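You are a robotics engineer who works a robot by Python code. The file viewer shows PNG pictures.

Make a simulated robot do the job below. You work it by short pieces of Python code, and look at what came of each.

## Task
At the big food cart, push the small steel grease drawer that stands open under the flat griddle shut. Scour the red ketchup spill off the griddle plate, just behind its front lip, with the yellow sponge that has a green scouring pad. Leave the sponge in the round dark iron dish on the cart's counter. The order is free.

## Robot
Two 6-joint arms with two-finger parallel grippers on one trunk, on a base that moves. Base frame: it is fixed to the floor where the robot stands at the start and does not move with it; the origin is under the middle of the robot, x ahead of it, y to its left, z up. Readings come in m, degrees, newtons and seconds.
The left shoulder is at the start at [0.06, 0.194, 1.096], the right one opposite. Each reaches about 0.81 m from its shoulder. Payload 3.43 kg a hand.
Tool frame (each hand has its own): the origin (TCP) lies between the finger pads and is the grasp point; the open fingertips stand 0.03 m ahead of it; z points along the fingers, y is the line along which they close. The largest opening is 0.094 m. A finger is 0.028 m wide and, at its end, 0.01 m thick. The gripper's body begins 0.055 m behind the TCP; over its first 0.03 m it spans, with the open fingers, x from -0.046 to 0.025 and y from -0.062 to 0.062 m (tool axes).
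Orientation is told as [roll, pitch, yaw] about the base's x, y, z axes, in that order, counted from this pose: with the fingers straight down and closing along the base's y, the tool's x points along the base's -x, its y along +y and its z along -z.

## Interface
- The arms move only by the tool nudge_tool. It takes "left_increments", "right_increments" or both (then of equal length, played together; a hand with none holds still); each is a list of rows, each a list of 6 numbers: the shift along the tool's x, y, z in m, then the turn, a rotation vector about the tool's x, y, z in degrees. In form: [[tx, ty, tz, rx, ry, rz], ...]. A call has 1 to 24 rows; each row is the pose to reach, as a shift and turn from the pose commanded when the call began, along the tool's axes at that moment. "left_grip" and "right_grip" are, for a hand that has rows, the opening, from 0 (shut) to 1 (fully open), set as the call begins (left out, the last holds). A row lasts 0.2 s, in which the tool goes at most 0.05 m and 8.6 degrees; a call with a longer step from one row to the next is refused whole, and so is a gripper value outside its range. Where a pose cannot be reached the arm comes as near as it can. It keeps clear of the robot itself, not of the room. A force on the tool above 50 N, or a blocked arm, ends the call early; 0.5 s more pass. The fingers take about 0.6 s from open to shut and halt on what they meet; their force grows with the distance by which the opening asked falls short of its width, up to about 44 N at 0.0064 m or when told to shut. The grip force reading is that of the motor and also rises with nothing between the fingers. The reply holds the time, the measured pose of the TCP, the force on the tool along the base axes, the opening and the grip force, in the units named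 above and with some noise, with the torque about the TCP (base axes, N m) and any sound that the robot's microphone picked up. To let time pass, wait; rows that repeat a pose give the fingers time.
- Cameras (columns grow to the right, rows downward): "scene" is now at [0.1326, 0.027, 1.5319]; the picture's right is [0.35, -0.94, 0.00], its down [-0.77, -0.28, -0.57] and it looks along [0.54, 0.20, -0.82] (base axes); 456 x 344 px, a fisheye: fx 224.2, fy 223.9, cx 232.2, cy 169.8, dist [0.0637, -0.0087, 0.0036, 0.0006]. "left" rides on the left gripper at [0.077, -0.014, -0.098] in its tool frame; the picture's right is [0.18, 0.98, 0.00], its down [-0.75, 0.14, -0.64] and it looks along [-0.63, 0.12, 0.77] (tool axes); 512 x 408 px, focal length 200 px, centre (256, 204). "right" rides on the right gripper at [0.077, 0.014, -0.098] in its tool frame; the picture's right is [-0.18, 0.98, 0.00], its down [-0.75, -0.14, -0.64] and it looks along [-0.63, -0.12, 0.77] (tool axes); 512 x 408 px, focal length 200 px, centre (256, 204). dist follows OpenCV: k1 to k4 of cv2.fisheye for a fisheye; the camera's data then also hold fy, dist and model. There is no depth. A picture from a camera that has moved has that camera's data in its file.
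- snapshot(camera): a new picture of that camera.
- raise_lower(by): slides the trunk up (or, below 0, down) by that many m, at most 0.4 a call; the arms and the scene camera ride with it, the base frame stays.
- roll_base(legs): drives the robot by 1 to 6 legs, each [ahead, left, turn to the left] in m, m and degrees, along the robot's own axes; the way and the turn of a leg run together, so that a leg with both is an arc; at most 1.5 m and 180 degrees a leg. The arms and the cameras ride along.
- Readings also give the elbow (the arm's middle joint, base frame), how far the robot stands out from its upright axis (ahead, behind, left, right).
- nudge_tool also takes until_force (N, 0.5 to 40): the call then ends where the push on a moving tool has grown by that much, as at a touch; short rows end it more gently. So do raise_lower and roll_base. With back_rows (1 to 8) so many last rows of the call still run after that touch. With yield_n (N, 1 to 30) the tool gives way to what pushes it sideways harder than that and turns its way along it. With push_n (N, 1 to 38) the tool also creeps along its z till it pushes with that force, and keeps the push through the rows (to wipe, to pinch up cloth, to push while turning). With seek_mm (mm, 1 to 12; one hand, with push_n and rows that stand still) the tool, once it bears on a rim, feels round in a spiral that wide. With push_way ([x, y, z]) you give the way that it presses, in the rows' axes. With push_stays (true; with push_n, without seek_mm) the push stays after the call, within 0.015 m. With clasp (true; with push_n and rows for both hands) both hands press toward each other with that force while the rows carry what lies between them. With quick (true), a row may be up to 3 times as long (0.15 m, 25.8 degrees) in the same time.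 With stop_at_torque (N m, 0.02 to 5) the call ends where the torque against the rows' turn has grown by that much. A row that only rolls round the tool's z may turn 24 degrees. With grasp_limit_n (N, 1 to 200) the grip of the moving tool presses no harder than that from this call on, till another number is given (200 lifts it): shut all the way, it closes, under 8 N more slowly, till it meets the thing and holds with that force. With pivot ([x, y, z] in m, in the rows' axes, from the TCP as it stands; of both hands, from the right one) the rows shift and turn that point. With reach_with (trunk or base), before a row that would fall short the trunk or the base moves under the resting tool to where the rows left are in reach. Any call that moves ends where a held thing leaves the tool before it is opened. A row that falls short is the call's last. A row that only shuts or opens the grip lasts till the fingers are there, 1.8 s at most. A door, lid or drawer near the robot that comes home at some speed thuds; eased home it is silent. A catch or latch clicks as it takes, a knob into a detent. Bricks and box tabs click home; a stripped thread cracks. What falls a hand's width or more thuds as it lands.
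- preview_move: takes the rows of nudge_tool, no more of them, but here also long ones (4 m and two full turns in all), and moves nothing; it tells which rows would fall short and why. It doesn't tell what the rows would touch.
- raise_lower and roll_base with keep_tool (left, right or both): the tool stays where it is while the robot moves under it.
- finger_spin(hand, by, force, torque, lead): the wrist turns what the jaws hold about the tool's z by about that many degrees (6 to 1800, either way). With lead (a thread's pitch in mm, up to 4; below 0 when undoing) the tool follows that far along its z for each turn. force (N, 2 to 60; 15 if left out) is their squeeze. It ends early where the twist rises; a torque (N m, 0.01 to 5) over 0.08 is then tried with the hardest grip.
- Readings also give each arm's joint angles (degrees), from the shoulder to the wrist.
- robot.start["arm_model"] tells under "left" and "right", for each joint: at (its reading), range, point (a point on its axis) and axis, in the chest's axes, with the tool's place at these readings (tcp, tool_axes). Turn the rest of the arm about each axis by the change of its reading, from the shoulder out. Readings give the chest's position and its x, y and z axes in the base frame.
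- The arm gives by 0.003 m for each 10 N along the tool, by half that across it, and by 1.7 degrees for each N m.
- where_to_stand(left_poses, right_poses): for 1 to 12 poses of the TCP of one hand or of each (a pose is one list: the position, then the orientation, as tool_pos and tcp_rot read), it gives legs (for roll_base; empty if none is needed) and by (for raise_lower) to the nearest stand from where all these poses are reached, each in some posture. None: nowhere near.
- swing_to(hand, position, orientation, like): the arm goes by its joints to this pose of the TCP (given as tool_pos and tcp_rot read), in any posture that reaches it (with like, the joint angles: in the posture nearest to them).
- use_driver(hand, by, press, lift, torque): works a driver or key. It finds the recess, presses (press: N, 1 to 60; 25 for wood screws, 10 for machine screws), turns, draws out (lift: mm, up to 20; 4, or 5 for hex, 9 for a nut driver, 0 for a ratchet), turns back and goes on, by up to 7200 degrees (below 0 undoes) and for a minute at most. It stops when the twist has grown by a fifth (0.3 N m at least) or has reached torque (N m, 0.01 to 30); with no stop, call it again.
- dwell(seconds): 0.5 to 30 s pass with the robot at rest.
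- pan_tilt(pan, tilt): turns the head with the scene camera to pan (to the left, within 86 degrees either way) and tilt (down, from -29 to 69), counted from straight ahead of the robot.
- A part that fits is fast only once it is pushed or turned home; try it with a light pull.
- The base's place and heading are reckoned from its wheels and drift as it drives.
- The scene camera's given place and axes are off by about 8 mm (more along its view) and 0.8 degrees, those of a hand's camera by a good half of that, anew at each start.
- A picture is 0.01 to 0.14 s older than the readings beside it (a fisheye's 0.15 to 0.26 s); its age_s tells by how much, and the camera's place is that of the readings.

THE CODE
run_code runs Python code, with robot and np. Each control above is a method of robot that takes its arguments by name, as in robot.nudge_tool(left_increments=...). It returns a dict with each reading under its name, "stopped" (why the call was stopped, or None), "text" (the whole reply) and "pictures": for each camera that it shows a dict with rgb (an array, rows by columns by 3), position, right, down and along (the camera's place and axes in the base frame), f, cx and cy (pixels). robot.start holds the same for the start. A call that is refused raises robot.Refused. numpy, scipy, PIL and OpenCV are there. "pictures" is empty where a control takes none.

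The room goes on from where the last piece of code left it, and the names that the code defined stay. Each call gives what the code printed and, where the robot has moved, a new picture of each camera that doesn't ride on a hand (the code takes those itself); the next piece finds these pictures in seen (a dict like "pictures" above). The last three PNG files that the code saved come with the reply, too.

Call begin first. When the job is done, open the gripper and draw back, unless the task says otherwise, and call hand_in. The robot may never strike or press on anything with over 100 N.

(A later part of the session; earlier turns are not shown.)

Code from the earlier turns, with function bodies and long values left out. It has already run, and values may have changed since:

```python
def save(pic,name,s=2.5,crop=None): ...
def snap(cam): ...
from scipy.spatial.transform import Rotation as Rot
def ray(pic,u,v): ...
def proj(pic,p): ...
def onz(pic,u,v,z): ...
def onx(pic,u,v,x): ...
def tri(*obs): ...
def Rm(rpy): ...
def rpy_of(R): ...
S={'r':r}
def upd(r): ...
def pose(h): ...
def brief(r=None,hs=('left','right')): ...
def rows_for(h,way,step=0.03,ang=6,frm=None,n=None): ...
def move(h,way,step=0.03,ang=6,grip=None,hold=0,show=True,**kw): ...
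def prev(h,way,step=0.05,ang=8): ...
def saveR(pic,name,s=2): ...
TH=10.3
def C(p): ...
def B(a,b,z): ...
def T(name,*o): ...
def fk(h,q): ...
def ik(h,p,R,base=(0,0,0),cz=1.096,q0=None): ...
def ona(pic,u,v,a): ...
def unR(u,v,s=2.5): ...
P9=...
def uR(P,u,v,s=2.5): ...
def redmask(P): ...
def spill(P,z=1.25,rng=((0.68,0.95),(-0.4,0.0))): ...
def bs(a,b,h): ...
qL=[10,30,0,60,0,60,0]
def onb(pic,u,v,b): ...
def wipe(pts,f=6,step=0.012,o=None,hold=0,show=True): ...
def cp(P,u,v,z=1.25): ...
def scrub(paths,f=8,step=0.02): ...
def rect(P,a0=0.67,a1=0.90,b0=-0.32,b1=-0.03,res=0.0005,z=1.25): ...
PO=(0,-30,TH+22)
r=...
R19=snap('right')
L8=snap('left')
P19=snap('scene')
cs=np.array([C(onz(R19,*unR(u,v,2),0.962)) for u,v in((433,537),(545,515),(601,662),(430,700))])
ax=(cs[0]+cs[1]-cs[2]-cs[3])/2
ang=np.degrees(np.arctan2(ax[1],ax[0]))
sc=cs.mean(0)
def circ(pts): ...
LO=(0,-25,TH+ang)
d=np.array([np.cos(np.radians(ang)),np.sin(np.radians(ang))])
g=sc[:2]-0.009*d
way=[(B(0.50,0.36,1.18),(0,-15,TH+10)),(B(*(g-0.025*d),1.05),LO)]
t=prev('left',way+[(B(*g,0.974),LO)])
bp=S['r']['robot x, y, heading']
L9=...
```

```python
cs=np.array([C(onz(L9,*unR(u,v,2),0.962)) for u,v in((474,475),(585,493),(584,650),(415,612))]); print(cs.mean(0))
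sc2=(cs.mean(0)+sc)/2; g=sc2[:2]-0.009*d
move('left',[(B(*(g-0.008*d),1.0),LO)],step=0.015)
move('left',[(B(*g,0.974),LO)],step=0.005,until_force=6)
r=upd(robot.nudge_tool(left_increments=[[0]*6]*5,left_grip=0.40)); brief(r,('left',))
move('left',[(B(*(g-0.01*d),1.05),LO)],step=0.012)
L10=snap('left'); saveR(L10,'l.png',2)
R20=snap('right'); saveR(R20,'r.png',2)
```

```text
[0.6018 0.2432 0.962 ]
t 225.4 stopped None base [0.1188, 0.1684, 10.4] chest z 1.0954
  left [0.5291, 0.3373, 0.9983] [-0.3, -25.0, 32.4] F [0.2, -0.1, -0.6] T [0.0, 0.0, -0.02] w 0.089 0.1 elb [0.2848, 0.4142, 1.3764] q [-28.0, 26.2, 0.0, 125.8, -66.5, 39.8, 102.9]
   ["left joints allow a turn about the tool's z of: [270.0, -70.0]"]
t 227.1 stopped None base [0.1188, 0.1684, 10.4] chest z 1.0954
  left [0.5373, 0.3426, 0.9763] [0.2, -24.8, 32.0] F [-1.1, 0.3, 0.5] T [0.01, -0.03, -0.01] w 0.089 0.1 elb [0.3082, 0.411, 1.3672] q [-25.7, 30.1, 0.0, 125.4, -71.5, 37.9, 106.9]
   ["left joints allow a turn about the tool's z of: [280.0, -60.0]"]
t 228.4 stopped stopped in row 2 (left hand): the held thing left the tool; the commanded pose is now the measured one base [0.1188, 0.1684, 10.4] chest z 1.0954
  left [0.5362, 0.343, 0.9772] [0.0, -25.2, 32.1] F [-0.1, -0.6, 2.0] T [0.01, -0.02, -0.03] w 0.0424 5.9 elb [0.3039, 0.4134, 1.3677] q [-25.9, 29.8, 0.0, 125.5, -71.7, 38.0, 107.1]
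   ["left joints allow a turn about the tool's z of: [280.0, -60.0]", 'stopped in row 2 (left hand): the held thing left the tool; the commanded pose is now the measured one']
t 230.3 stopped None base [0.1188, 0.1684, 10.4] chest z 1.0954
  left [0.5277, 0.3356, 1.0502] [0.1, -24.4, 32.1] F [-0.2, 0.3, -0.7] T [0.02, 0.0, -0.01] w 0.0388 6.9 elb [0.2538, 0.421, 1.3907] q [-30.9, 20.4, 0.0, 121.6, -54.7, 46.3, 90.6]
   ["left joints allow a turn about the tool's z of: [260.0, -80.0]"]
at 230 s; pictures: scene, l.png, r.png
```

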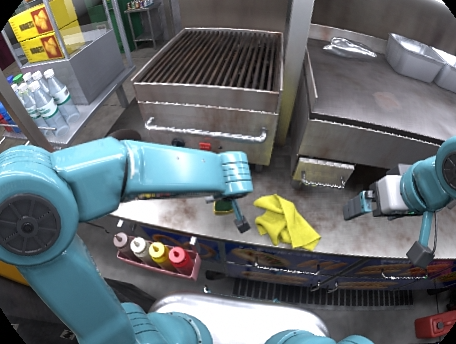

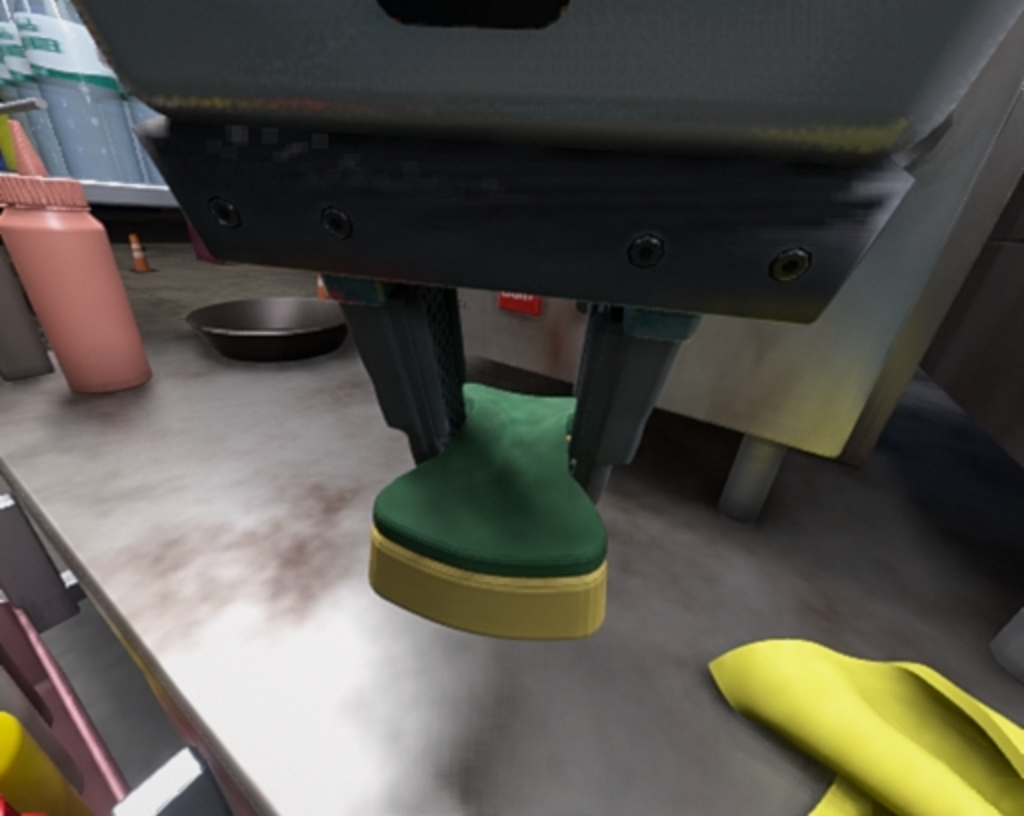

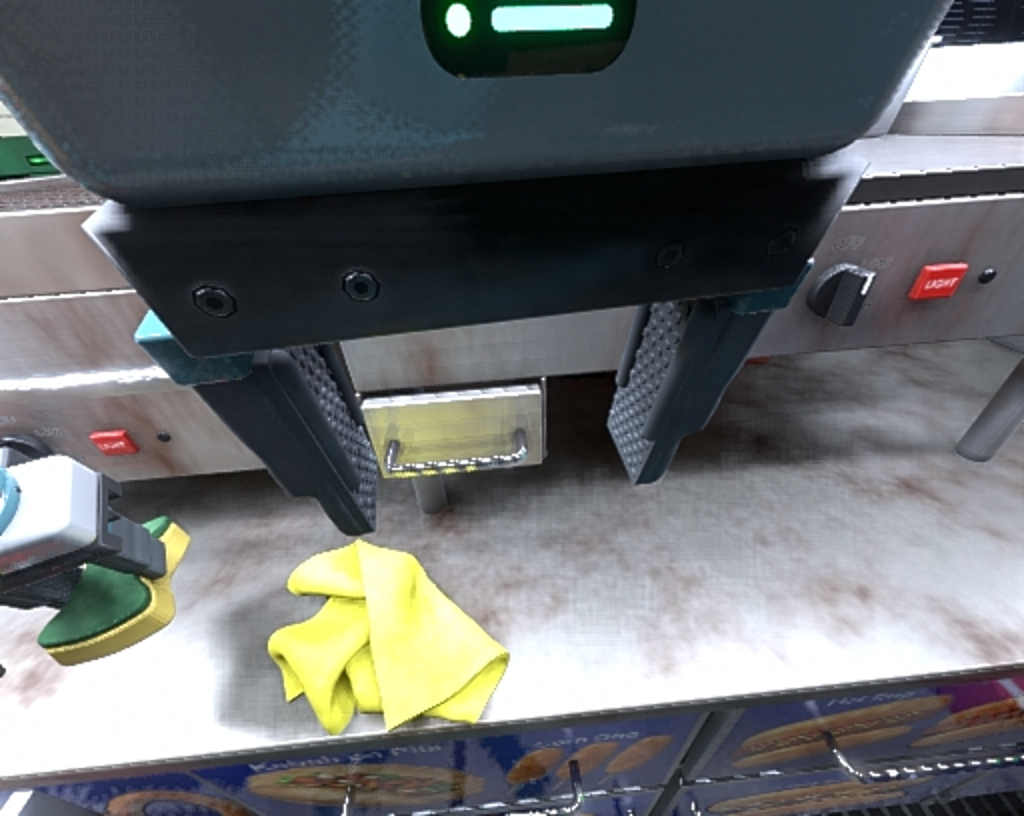

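```python
DO=(0,-25,TH+30)
move('left',[(B(0.55,0.36,1.13),(0,-25,TH+25)),(B(0.56,0.50,1.17),DO)],step=0.02,ang=4,grip=0.37)
L11=snap('left'); saveR(L11,'l.png',2.5)
upd(robot.pan_tilt(pan=35,tilt=48)); P20=snap('scene'); save(P20,'s.png',3)
print('grill edge',C(ona(L8,*unR(698,460),0.722)),C(ona(P19,403/3,250/3,0.722)),'handle',C(ona(P19,437/3,378/3,0.685)))
T('tip',uR(L10,13,122,2),uR(L9,43,128,2),(P9,481,325,3))
```

```text
t 231.3 stopped stopped in row 3 (left hand): the held thing left the tool; the commanded pose is now the measured one base [0.1188, 0.1684, 10.4] chest z 1.0947
  left [0.5209, 0.3533, 1.0611] [-0.1, -25.1, 32.6] F [0.1, -0.4, -0.7] T [-0.02, 0.01, 0.0] w 0.0391 5.7 elb [0.2382, 0.4345, 1.3933] q [-29.5, 16.7, 0.0, 123.2, -54.3, 46.9, 88.4]
   ["left joints allow a turn about the tool's z of: [260.0, -80.0]", 'stopped in row 3 (left hand): the held thing left the tool; the commanded pose is now the measured one']
grill edge [0.722  0.4985 1.02  ] [0.722  0.4899 1.2662] handle [0.685  0.4703 1.1552]
tip [0.4585 0.7803 1.1401] cart [0.5906 0.6857 1.1401] [0.0019, 0.0025, 0.0043]
at 233 s; pictures: scene, l.png, s.png
```

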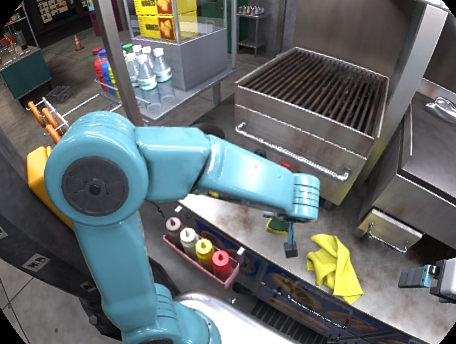

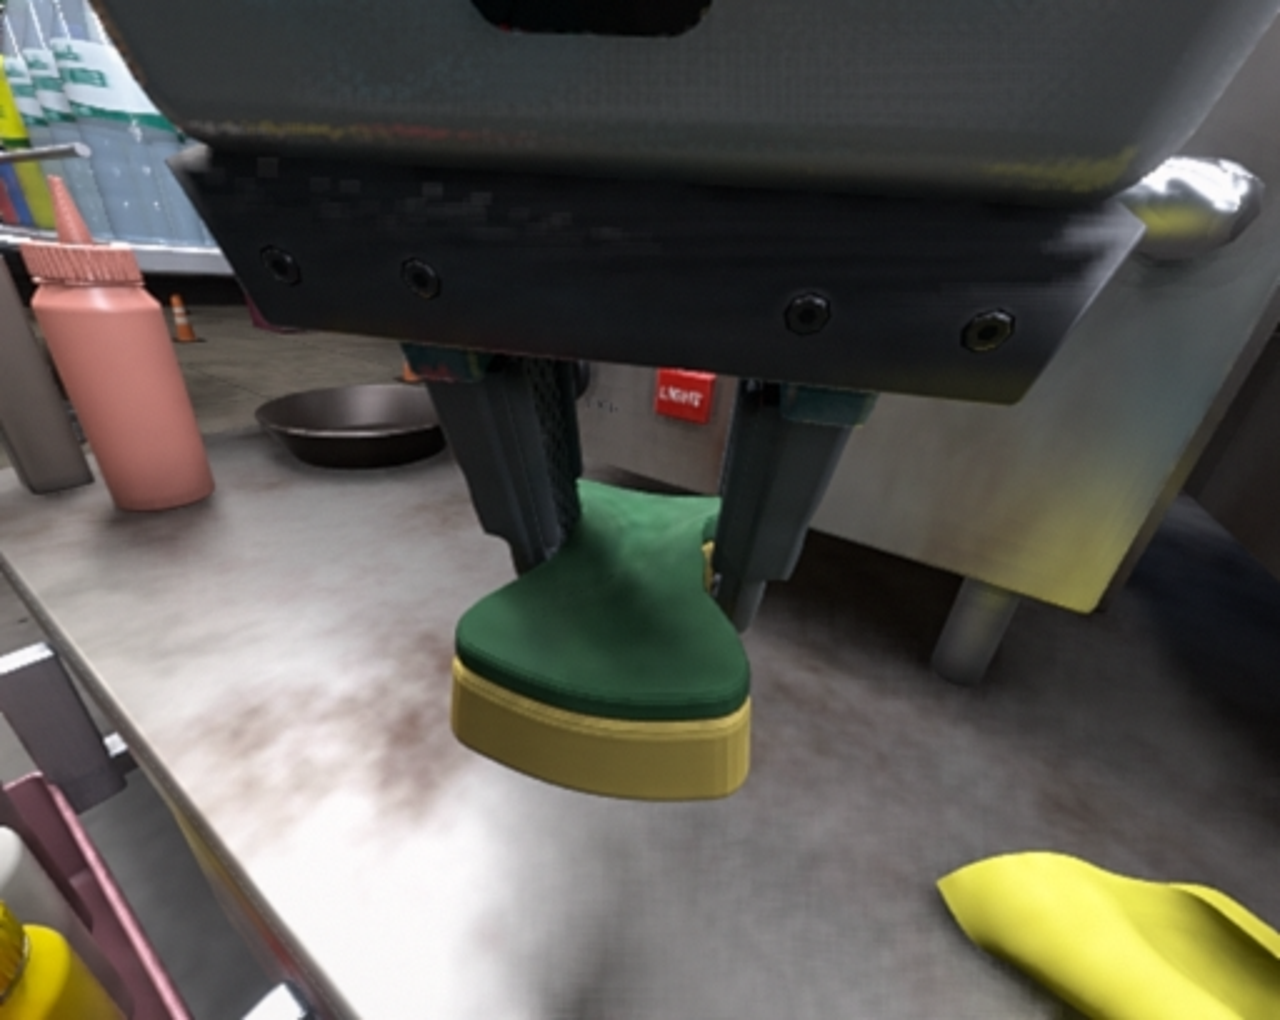

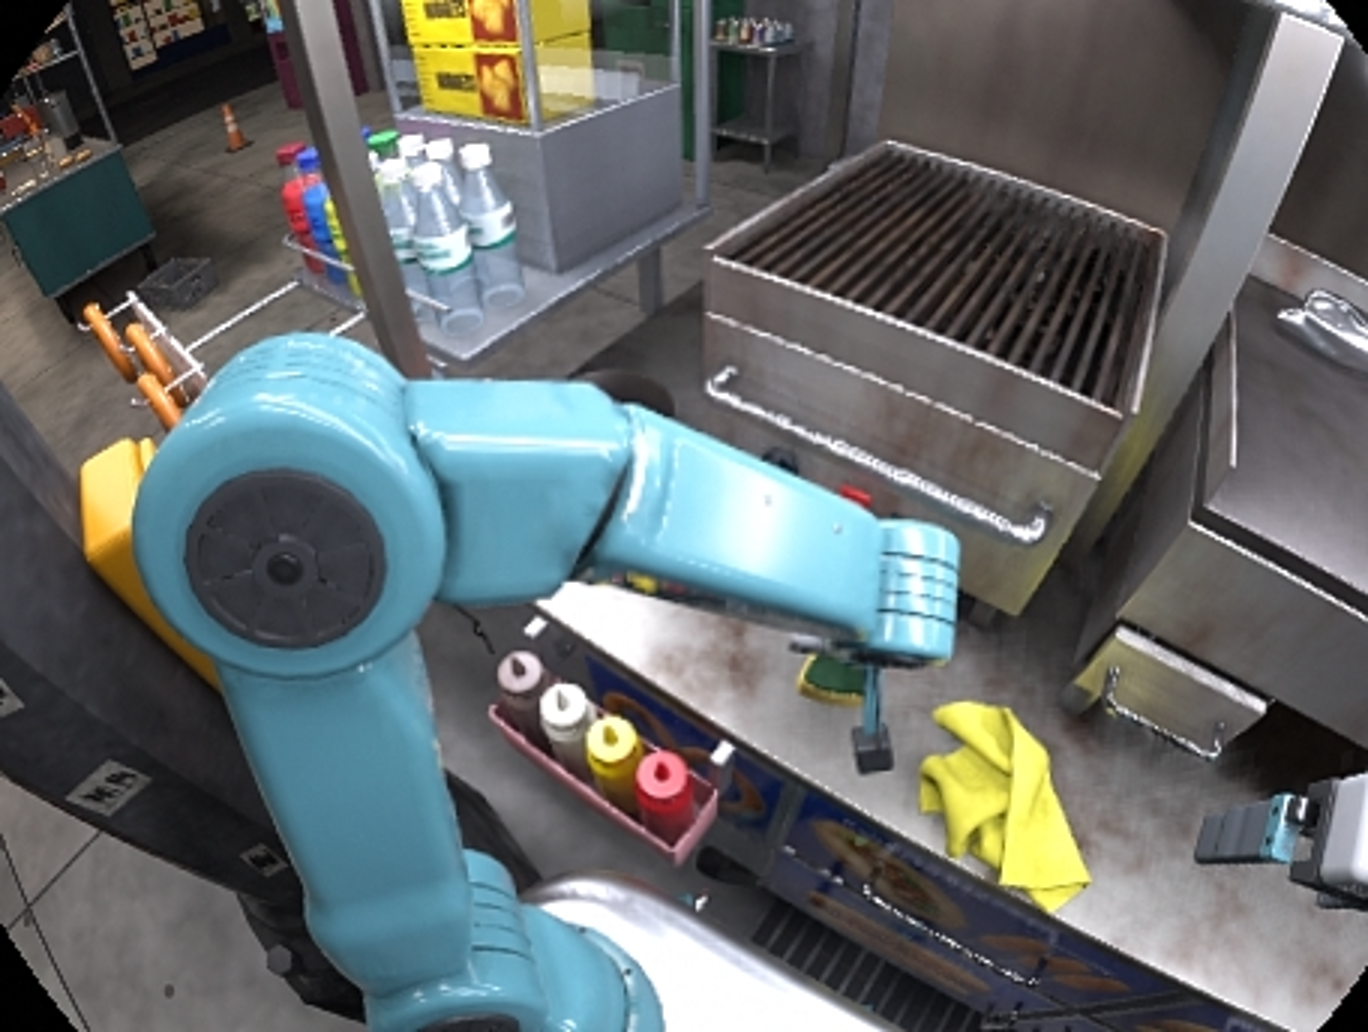

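```python
r=upd(robot.nudge_tool(left_increments=[[0]*6]*4,left_grip=0.28)); brief(r,('left',))
move('left',[(B(0.55,0.36,1.13),(0,-25,TH+25)),(B(0.56,0.50,1.17),DO)],step=0.02,ang=4)
L11=snap('left'); saveR(L11,'l.png',2.5)
P20=snap('scene'); save(P20,'s.png',3)
```

```text
t 234.3 stopped None base [0.1188, 0.1684, 10.4] chest z 1.0956
  left [0.5208, 0.3538, 1.0624] [-0.1, -25.1, 32.6] F [-0.6, 0.0, 0.4] T [0.02, 0.06, 0.02] w 0.0275 10.7 elb [0.2364, 0.4341, 1.3924] q [-29.4, 16.7, 0.0, 123.1, -54.3, 46.9, 88.2]
   ["left joints allow a turn about the tool's z of: [260.0, -80.0]"]
t 237.7 stopped None base [0.1188, 0.1684, 10.4] chest z 1.0956
  left [0.4606, 0.593, 1.1688] [-0.1, -25.0, 40.5] F [-0.3, -0.3, 0.0] T [0.01, 0.01, -0.01] w 0.0275 10.9 elb [0.1181, 0.4804, 1.3947] q [4.2, -6.5, 0.0, 111.0, -36.3, 54.1, 37.9]
   ["left joints allow a turn about the tool's z of: [210.0, -130.0]"]
at 238 s; pictures: scene, l.png, s.png
```

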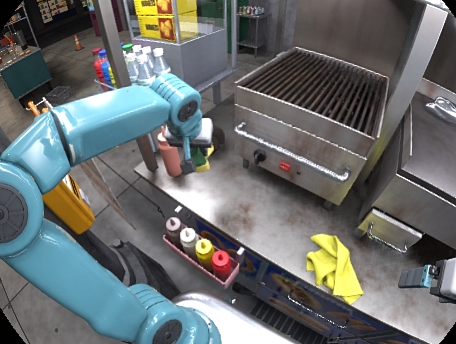

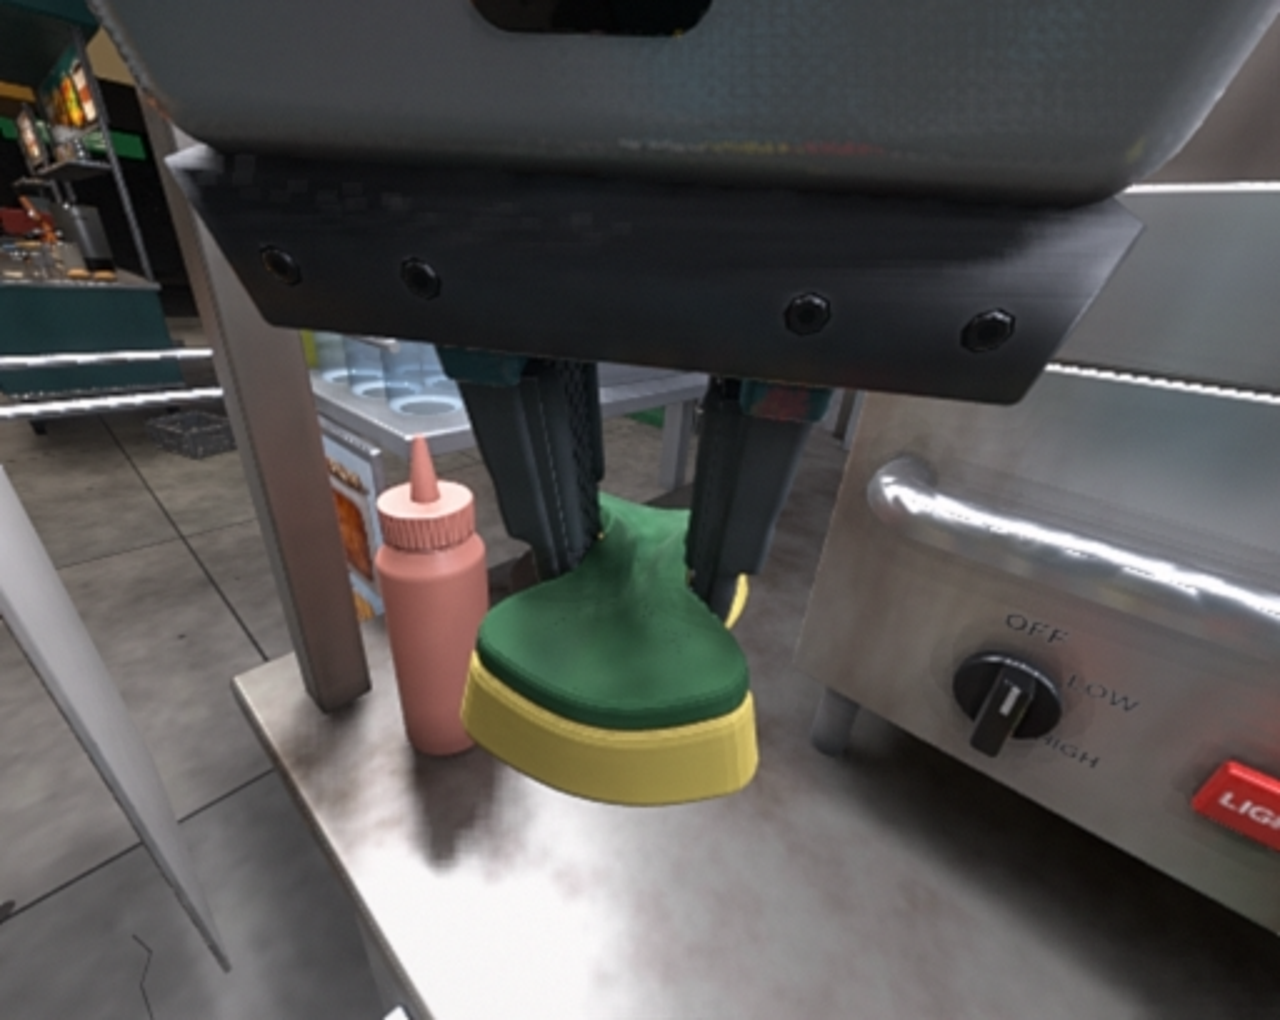

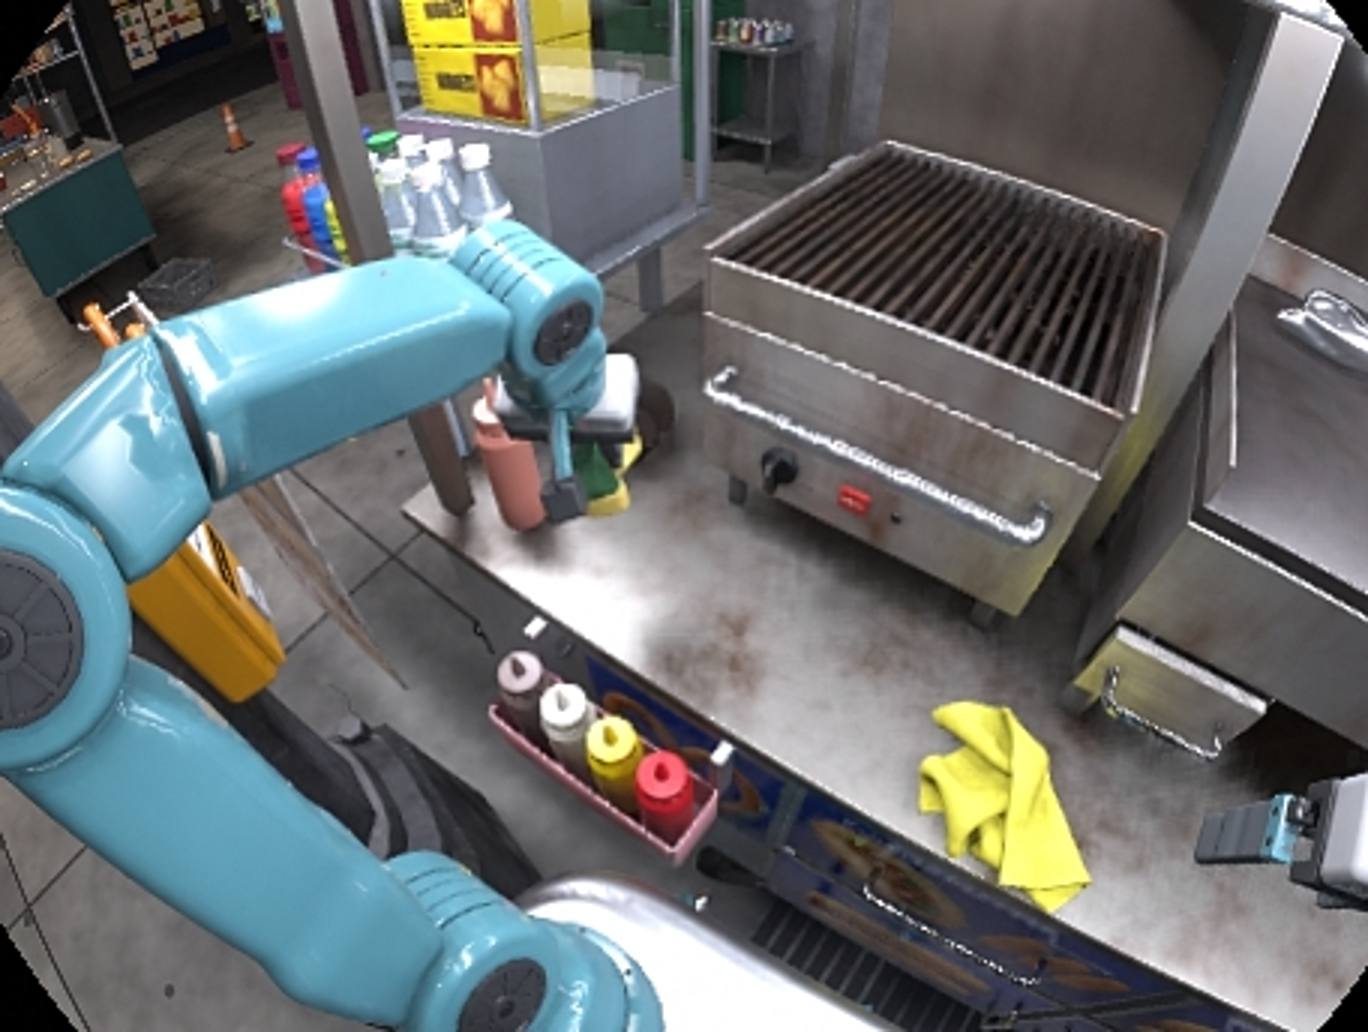

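```python
T('tip',uR(L10,13,122,2),uR(L11,419,437))
T('handle L',uR(L11,868,492),(P20,706,388,3))
way=[(B(0.66,0.595,1.16),DO),(B(0.745,0.668,1.09),DO),(B(0.75,0.674,1.05),DO)]
t=prev('left',way+[(B(0.752,0.6765,0.98),DO)])
if 'every row' in t:
    move('left',way,step=0.012)
    L12=snap('left'); saveR(L12,'l.png',2.5)
    P21=snap('scene'); save(P21,'s.png',6,(120,70,300,210))
```

```text
tip [0.4602 0.7651 1.1401] cart [0.5896 0.6705 1.1401] [0.0006, 0.0006]
handle L [0.6021 0.5997 1.1435] cart [0.6996 0.4824 1.1435] [0.0005, 0.0005]
every row is in reach
Traceback (most recent call last):
  File "code46", line 7, in <module>
    move('left',way,step=0.012)
    ~~~~^^^^^^^^^^^^^^^^^^^^^^^
  File "code6", line 28, in move
    assert len(rows)<=24,len(rows)
           ^^^^^^^^^^^^^
AssertionError: 28
at 238 s; pictures: scene
```

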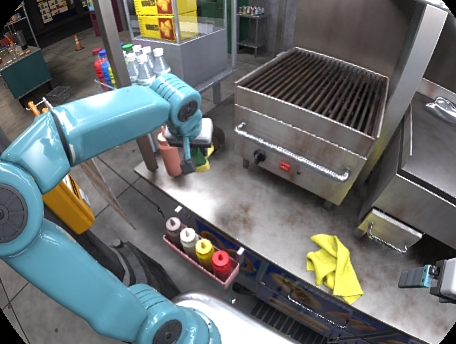

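```python
way=[(B(0.66,0.588,1.165),DO),(B(0.745,0.665,1.10),DO),(B(0.75,0.671,1.06),DO)]
move('left',way,step=0.016)
L12=snap('left'); saveR(L12,'l.png',2.5)
P21=snap('scene'); save(P21,'s.png',6,(120,70,300,210))
```

```text
t 242.3 stopped None base [0.1188, 0.1684, 10.4] chest z 1.0956
  left [0.6191, 0.7928, 1.0599] [0.0, -25.2, 40.4] F [-0.5, -0.1, -0.3] T [0.01, -0.01, 0.01] w 0.0275 10.4 elb [0.3215, 0.5755, 1.2663] q [24.6, 41.0, 0.0, 51.7, -22.4, 54.4, 9.2]
   ["left joints allow a turn about the tool's z of: [180.0, -160.0]"]
at 242 s; pictures: scene, l.png, s.png
```

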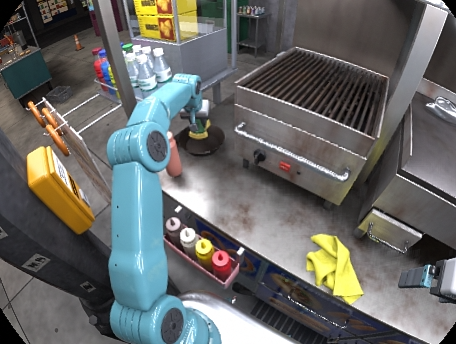

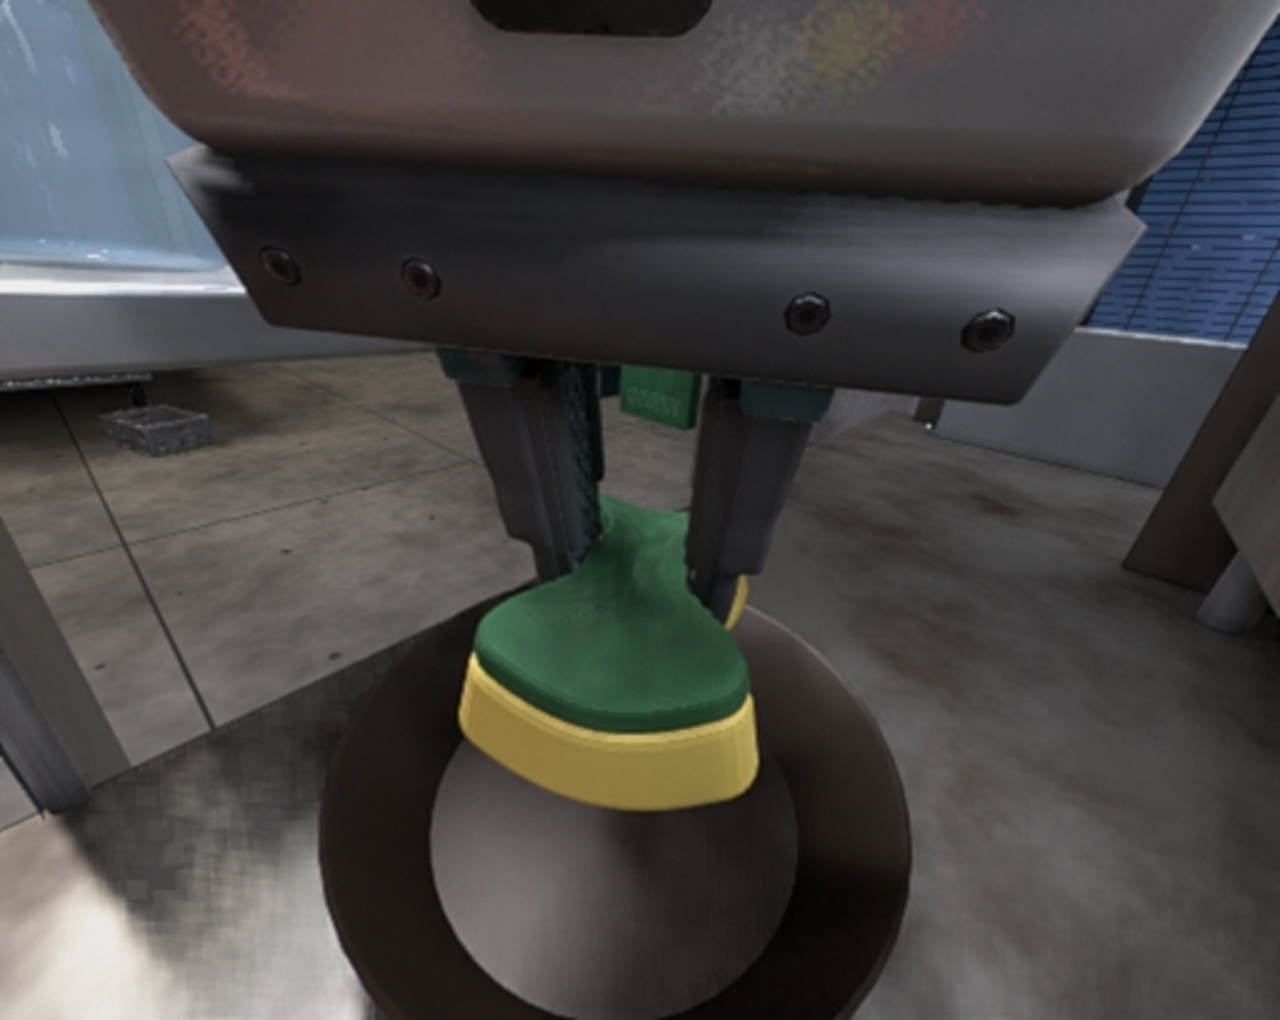

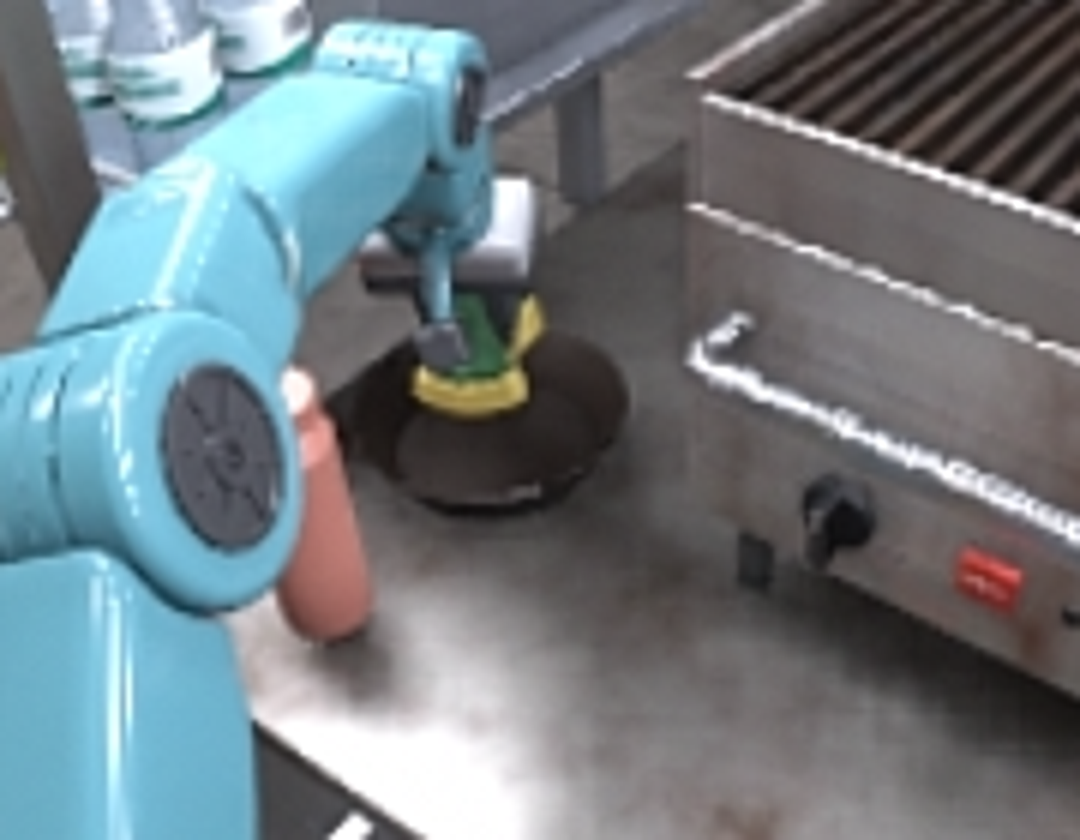

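```python
print('floor',circ([C(onz(L12,*unR(u,v),0.937)) for u,v in((463,740),(430,840),(470,965),(550,1015),(690,1012),(775,930),(799,840),(775,760))]))
print('rim',circ([C(onz(L12,*unR(u,v),0.973)) for u,v in((480,603),(370,690),(320,830),(375,1005),(845,1010),(912,850),(860,700),(760,610))]))
tip=B(0.59,0.672,1.14); bp=S['r']['robot x, y, heading']
Rb=Rot.from_euler('z',bp[2],degrees=True).as_matrix(); o=np.array([bp[0],bp[1],1.0956])
for yw in (30,38):
    q=ik('left',B(0.752,0.673,0.982),(0,-25,TH+yw),bp,1.0956)[0]
    pts=[Rb@p+o for p in fk('left',q)[2]]
    seg=lambda a,b:min(np.linalg.norm(a+(b-a)*t-tip) for t in np.linspace(0,1,40))
    R=Rm((0,-25,TH+yw)); cam=B(0.752,0.673,0.982)+R@np.array([0.077,-0.014,-0.098])
    print(yw,q,'forearm',seg(pts[4],pts[5]),'wrist',seg(pts[5],pts[6]),'cam',C(cam),np.linalg.norm((cam-tip)[:2]),C(pts[5]))
```

```text
floor (array([0.7629, 0.6794]), 0.0671)
rim (array([0.7645, 0.68  ]), 0.0927)
30 [ 28.  45.   0.  59. -24.  43.  11.] forearm 0.08529192194239893 wrist 0.09860521845130098 cam [0.6627 0.6053 1.0383] 0.09867623685624022 [0.676  0.6314 1.1661]
38 [ 27.  45.   0.  59. -30.  44.  23.] forearm 0.09344379518692668 wrist 0.10603579516100078 cam [0.673  0.5935 1.0383] 0.11423192650873956 [0.6803 0.6237 1.1689]
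at 242 s; pictures: none, as the robot has not moved
```

```python
move('left',[(B(0.7555,0.6755,1.01),DO)],step=0.01)
r=move('left',[(B(0.7555,0.6755,0.972),DO)],step=0.003,until_force=2)
print(C(r['left_tool_pos']))
L13=snap('left'); saveR(L13,'l0.png',2)
if r['left_tool_pos'][2]<0.995:
    for gg in (0.5,0.7,0.86):
        r=upd(robot.nudge_tool(left_increments=[[0]*6]*2,left_grip=gg))
    brief(r,('left',))
    L14=snap('left'); saveR(L14,'l.png',2)
```

```text
t 244.4 stopped None base [0.1188, 0.1684, 10.4] chest z 1.0956
  left [0.6208, 0.8002, 1.0094] [-0.1, -24.7, 40.2] F [0.4, 0.1, 0.9] T [0.0, 0.02, 0.02] w 0.0275 10.2 elb [0.3281, 0.5818, 1.2473] q [26.7, 44.9, 0.0, 53.4, -22.5, 48.7, 9.0]
   ["left joints allow a turn about the tool's z of: [180.0, -160.0]"]
t 247.0 stopped stopped in row 11 (left hand): the force on the tool changed by as much as was asked; the commanded pose now lies on the row's line, as far along as the tool got base [0.1188, 0.1684, 10.4] chest z 1.0956
  left [0.6212, 0.799, 0.9879] [-0.1, -24.8, 40.2] F [0.0, -0.9, 0.7] T [0.0, 0.0, 0.01] w 0.0276 10.9 elb [0.331, 0.5871, 1.2378] q [27.5, 46.0, 0.0, 55.5, -23.2, 45.3, 9.8]
   ["left joints allow a turn about the tool's z of: [180.0, -160.0]", "stopped in row 11 (left hand): the force on the tool changed by as much as was asked; the commanded pose now lies on the row's line, as far along as the tool got"]
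[0.7541 0.6751 0.9879]
t 249.1 stopped None base [0.1188, 0.1684, 10.4] chest z 1.0956
  left [0.6215, 0.7989, 0.9878] [-0.1, -24.8, 40.2] F [0.6, 0.1, 0.1] T [0.0, 0.04, 0.01] w 0.0807 0.2 elb [0.333, 0.5853, 1.2393] q [27.5, 46.1, 0.0, 55.5, -23.3, 45.2, 9.9]
   ["left joints allow a turn about the tool's z of: [180.0, -160.0]"]
at 249 s; pictures: scene, l0.png, l.png
```

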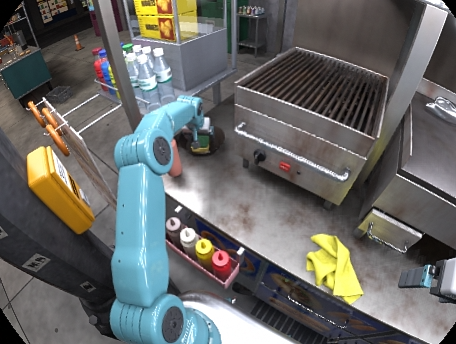

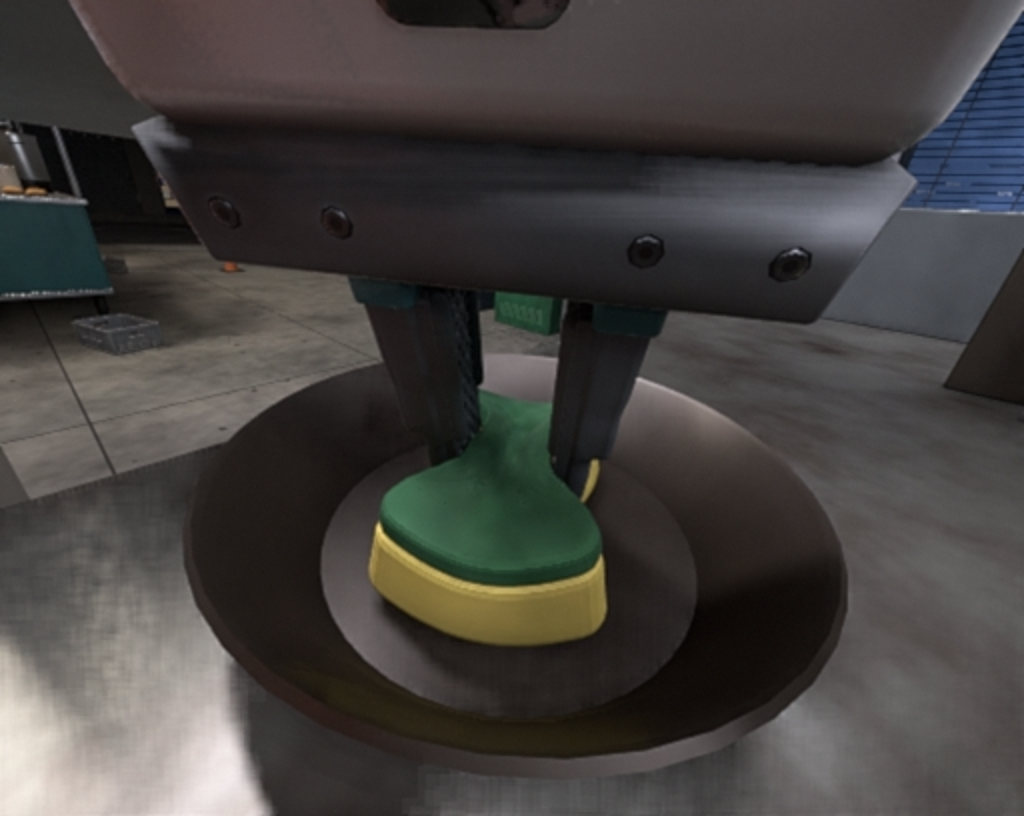

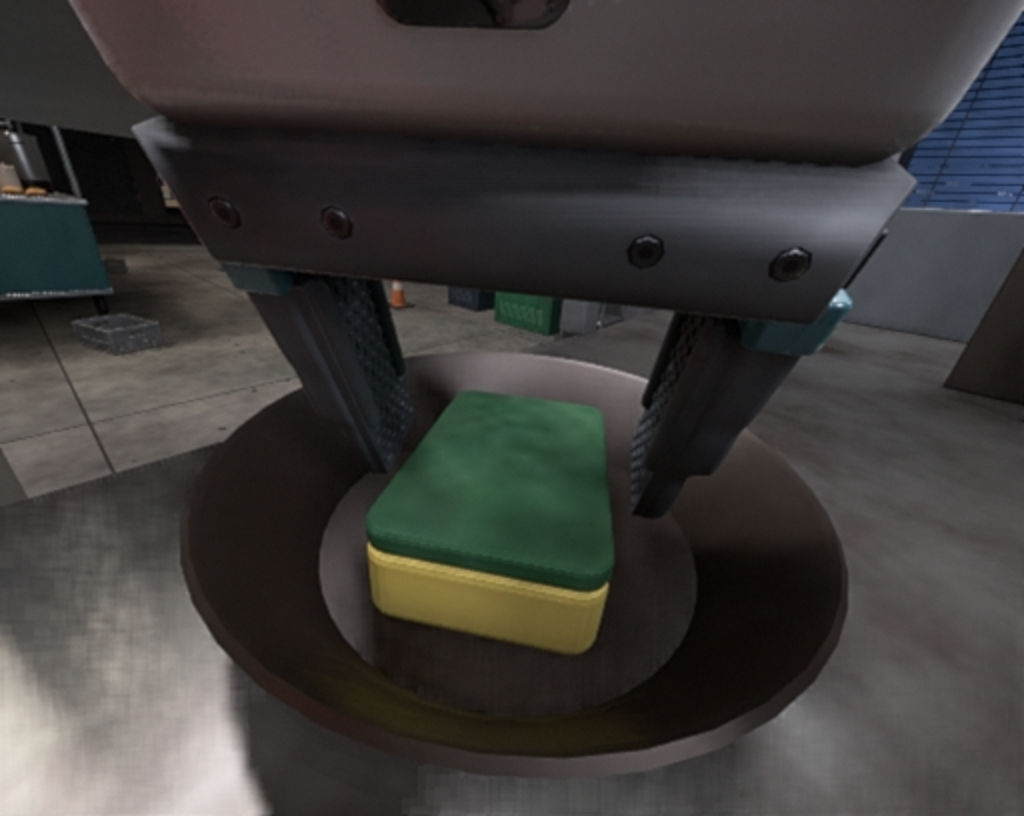

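```python
move('left',[(B(0.752,0.672,1.06),DO),(B(0.745,0.665,1.11),DO),(B(0.66,0.588,1.175),DO),(B(0.56,0.50,1.19),DO)],step=0.02)
L15=snap('left'); saveR(L15,'l.png',2)
move('left',[(B(0.47,0.44,1.24),(0,-10,TH+10))],step=0.025,ang=4,grip=1.0)
move('right',[(B(0.47,-0.16,1.20),(0,-15,TH+10))],step=0.025,ang=4,grip=1.0)
upd(robot.pan_tilt(pan=5,tilt=45)); P22=snap('scene'); save(P22,'s.png',3)
R21=snap('right'); saveR(R21,'r.png',2)
brief()
```

```text
t 253.9 stopped None base [0.1188, 0.1684, 10.4] chest z 1.0948
  left [0.4639, 0.5926, 1.189] [0.0, -25.1, 40.5] F [-0.7, 0.1, 0.2] T [0.03, 0.02, -0.01] w 0.0807 0.2 elb [0.1216, 0.4799, 1.3995] q [2.4, -6.2, 0.0, 107.1, -35.7, 58.2, 37.4]
   ["left joints allow a turn about the tool's z of: [210.0, -130.0]"]
t 255.8 stopped None base [0.1188, 0.1684, 10.4] chest z 1.0948
  left [0.3832, 0.5177, 1.2387] [0.1, -10.0, 19.9] F [0.2, -0.4, 0.9] T [-0.05, 0.0, 0.01] w 0.0935 0.0 elb [0.0748, 0.477, 1.3908] q [-7.8, -15.1, 0.0, 104.3, -22.9, 83.8, 16.8]
   ["left joints allow a turn about the tool's z of: [190.0, -150.0]"]
t 257.2 stopped None base [0.1188, 0.1684, 10.4] chest z 1.0948
  right [0.4914, -0.0722, 1.1999] [-0.1, -14.9, 20.2] F [-0.4, -0.8, -0.4] T [0.04, 0.01, -0.03] w 0.094 0.0 elb [0.1576, -0.1255, 1.3907] q [2.3, -18.9, 0.0, 113.5, -17.4, 70.2, -11.1]
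   ["right joints allow a turn about the tool's z of: [180.0, -160.0]"]
t 258.5 stopped None base [0.1188, 0.1684, 10.4] chest z 1.0948
  left [0.3834, 0.5175, 1.2386] [0.1, -10.0, 20.0] F [-0.1, -0.4, -0.6] T [-0.01, -0.01, -0.01] w 0.0935 0.0 elb [0.0727, 0.476, 1.3932] q [-7.7, -15.0, 0.0, 104.3, -22.9, 83.8, 16.8]
  right [0.4914, -0.0721, 1.1999] [-0.2, -14.9, 20.2] F [-0.3, -0.5, -0.3] T [0.0, -0.01, 0.03] w 0.094 0.1 elb [0.1576, -0.1255, 1.3907] q [2.2, -18.9, 0.0, 113.5, -17.5, 70.3, -10.9]
at 259 s; pictures: scene, l.png, s.png, r.png
```

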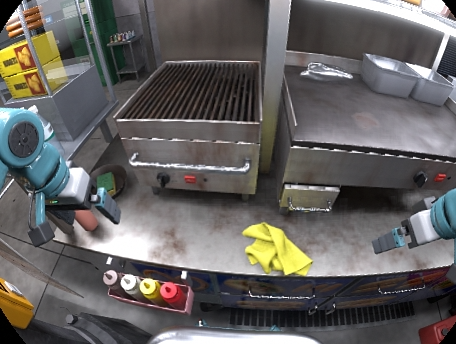

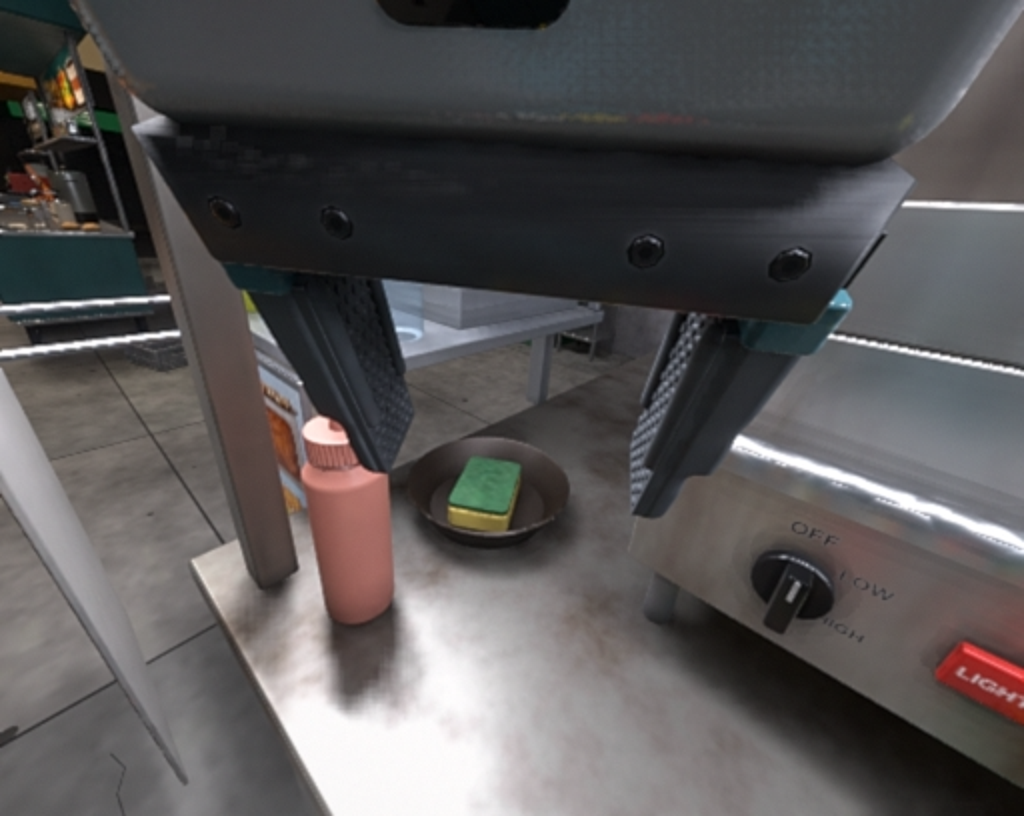

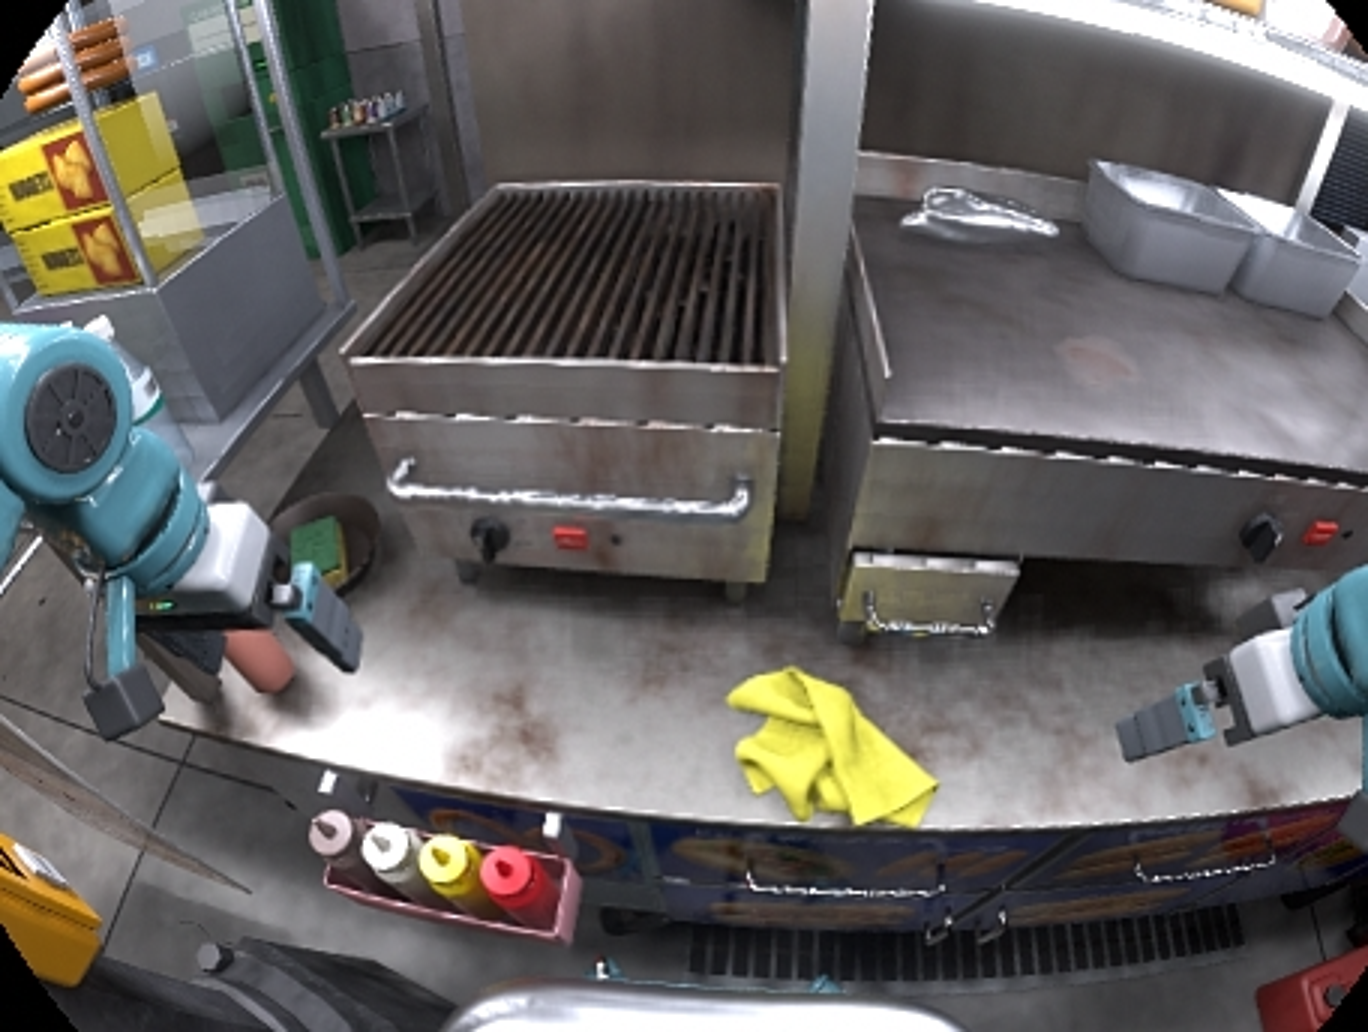

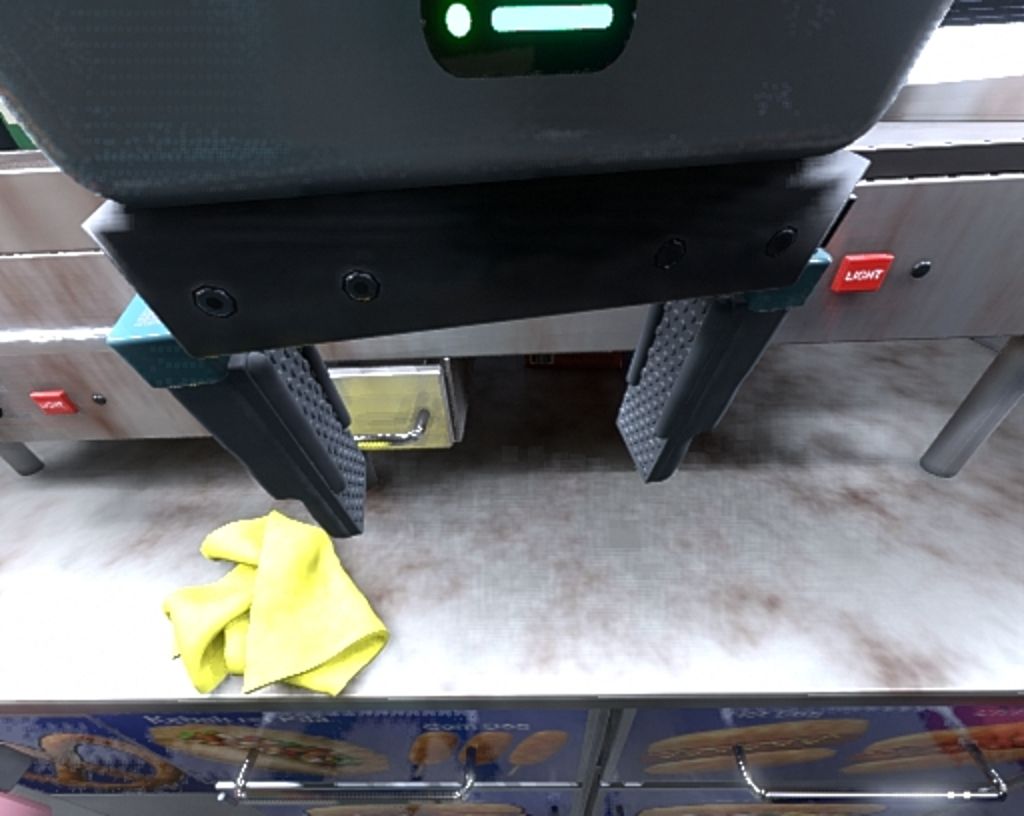

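Request:
hand_in()

```text
Handed in.
```

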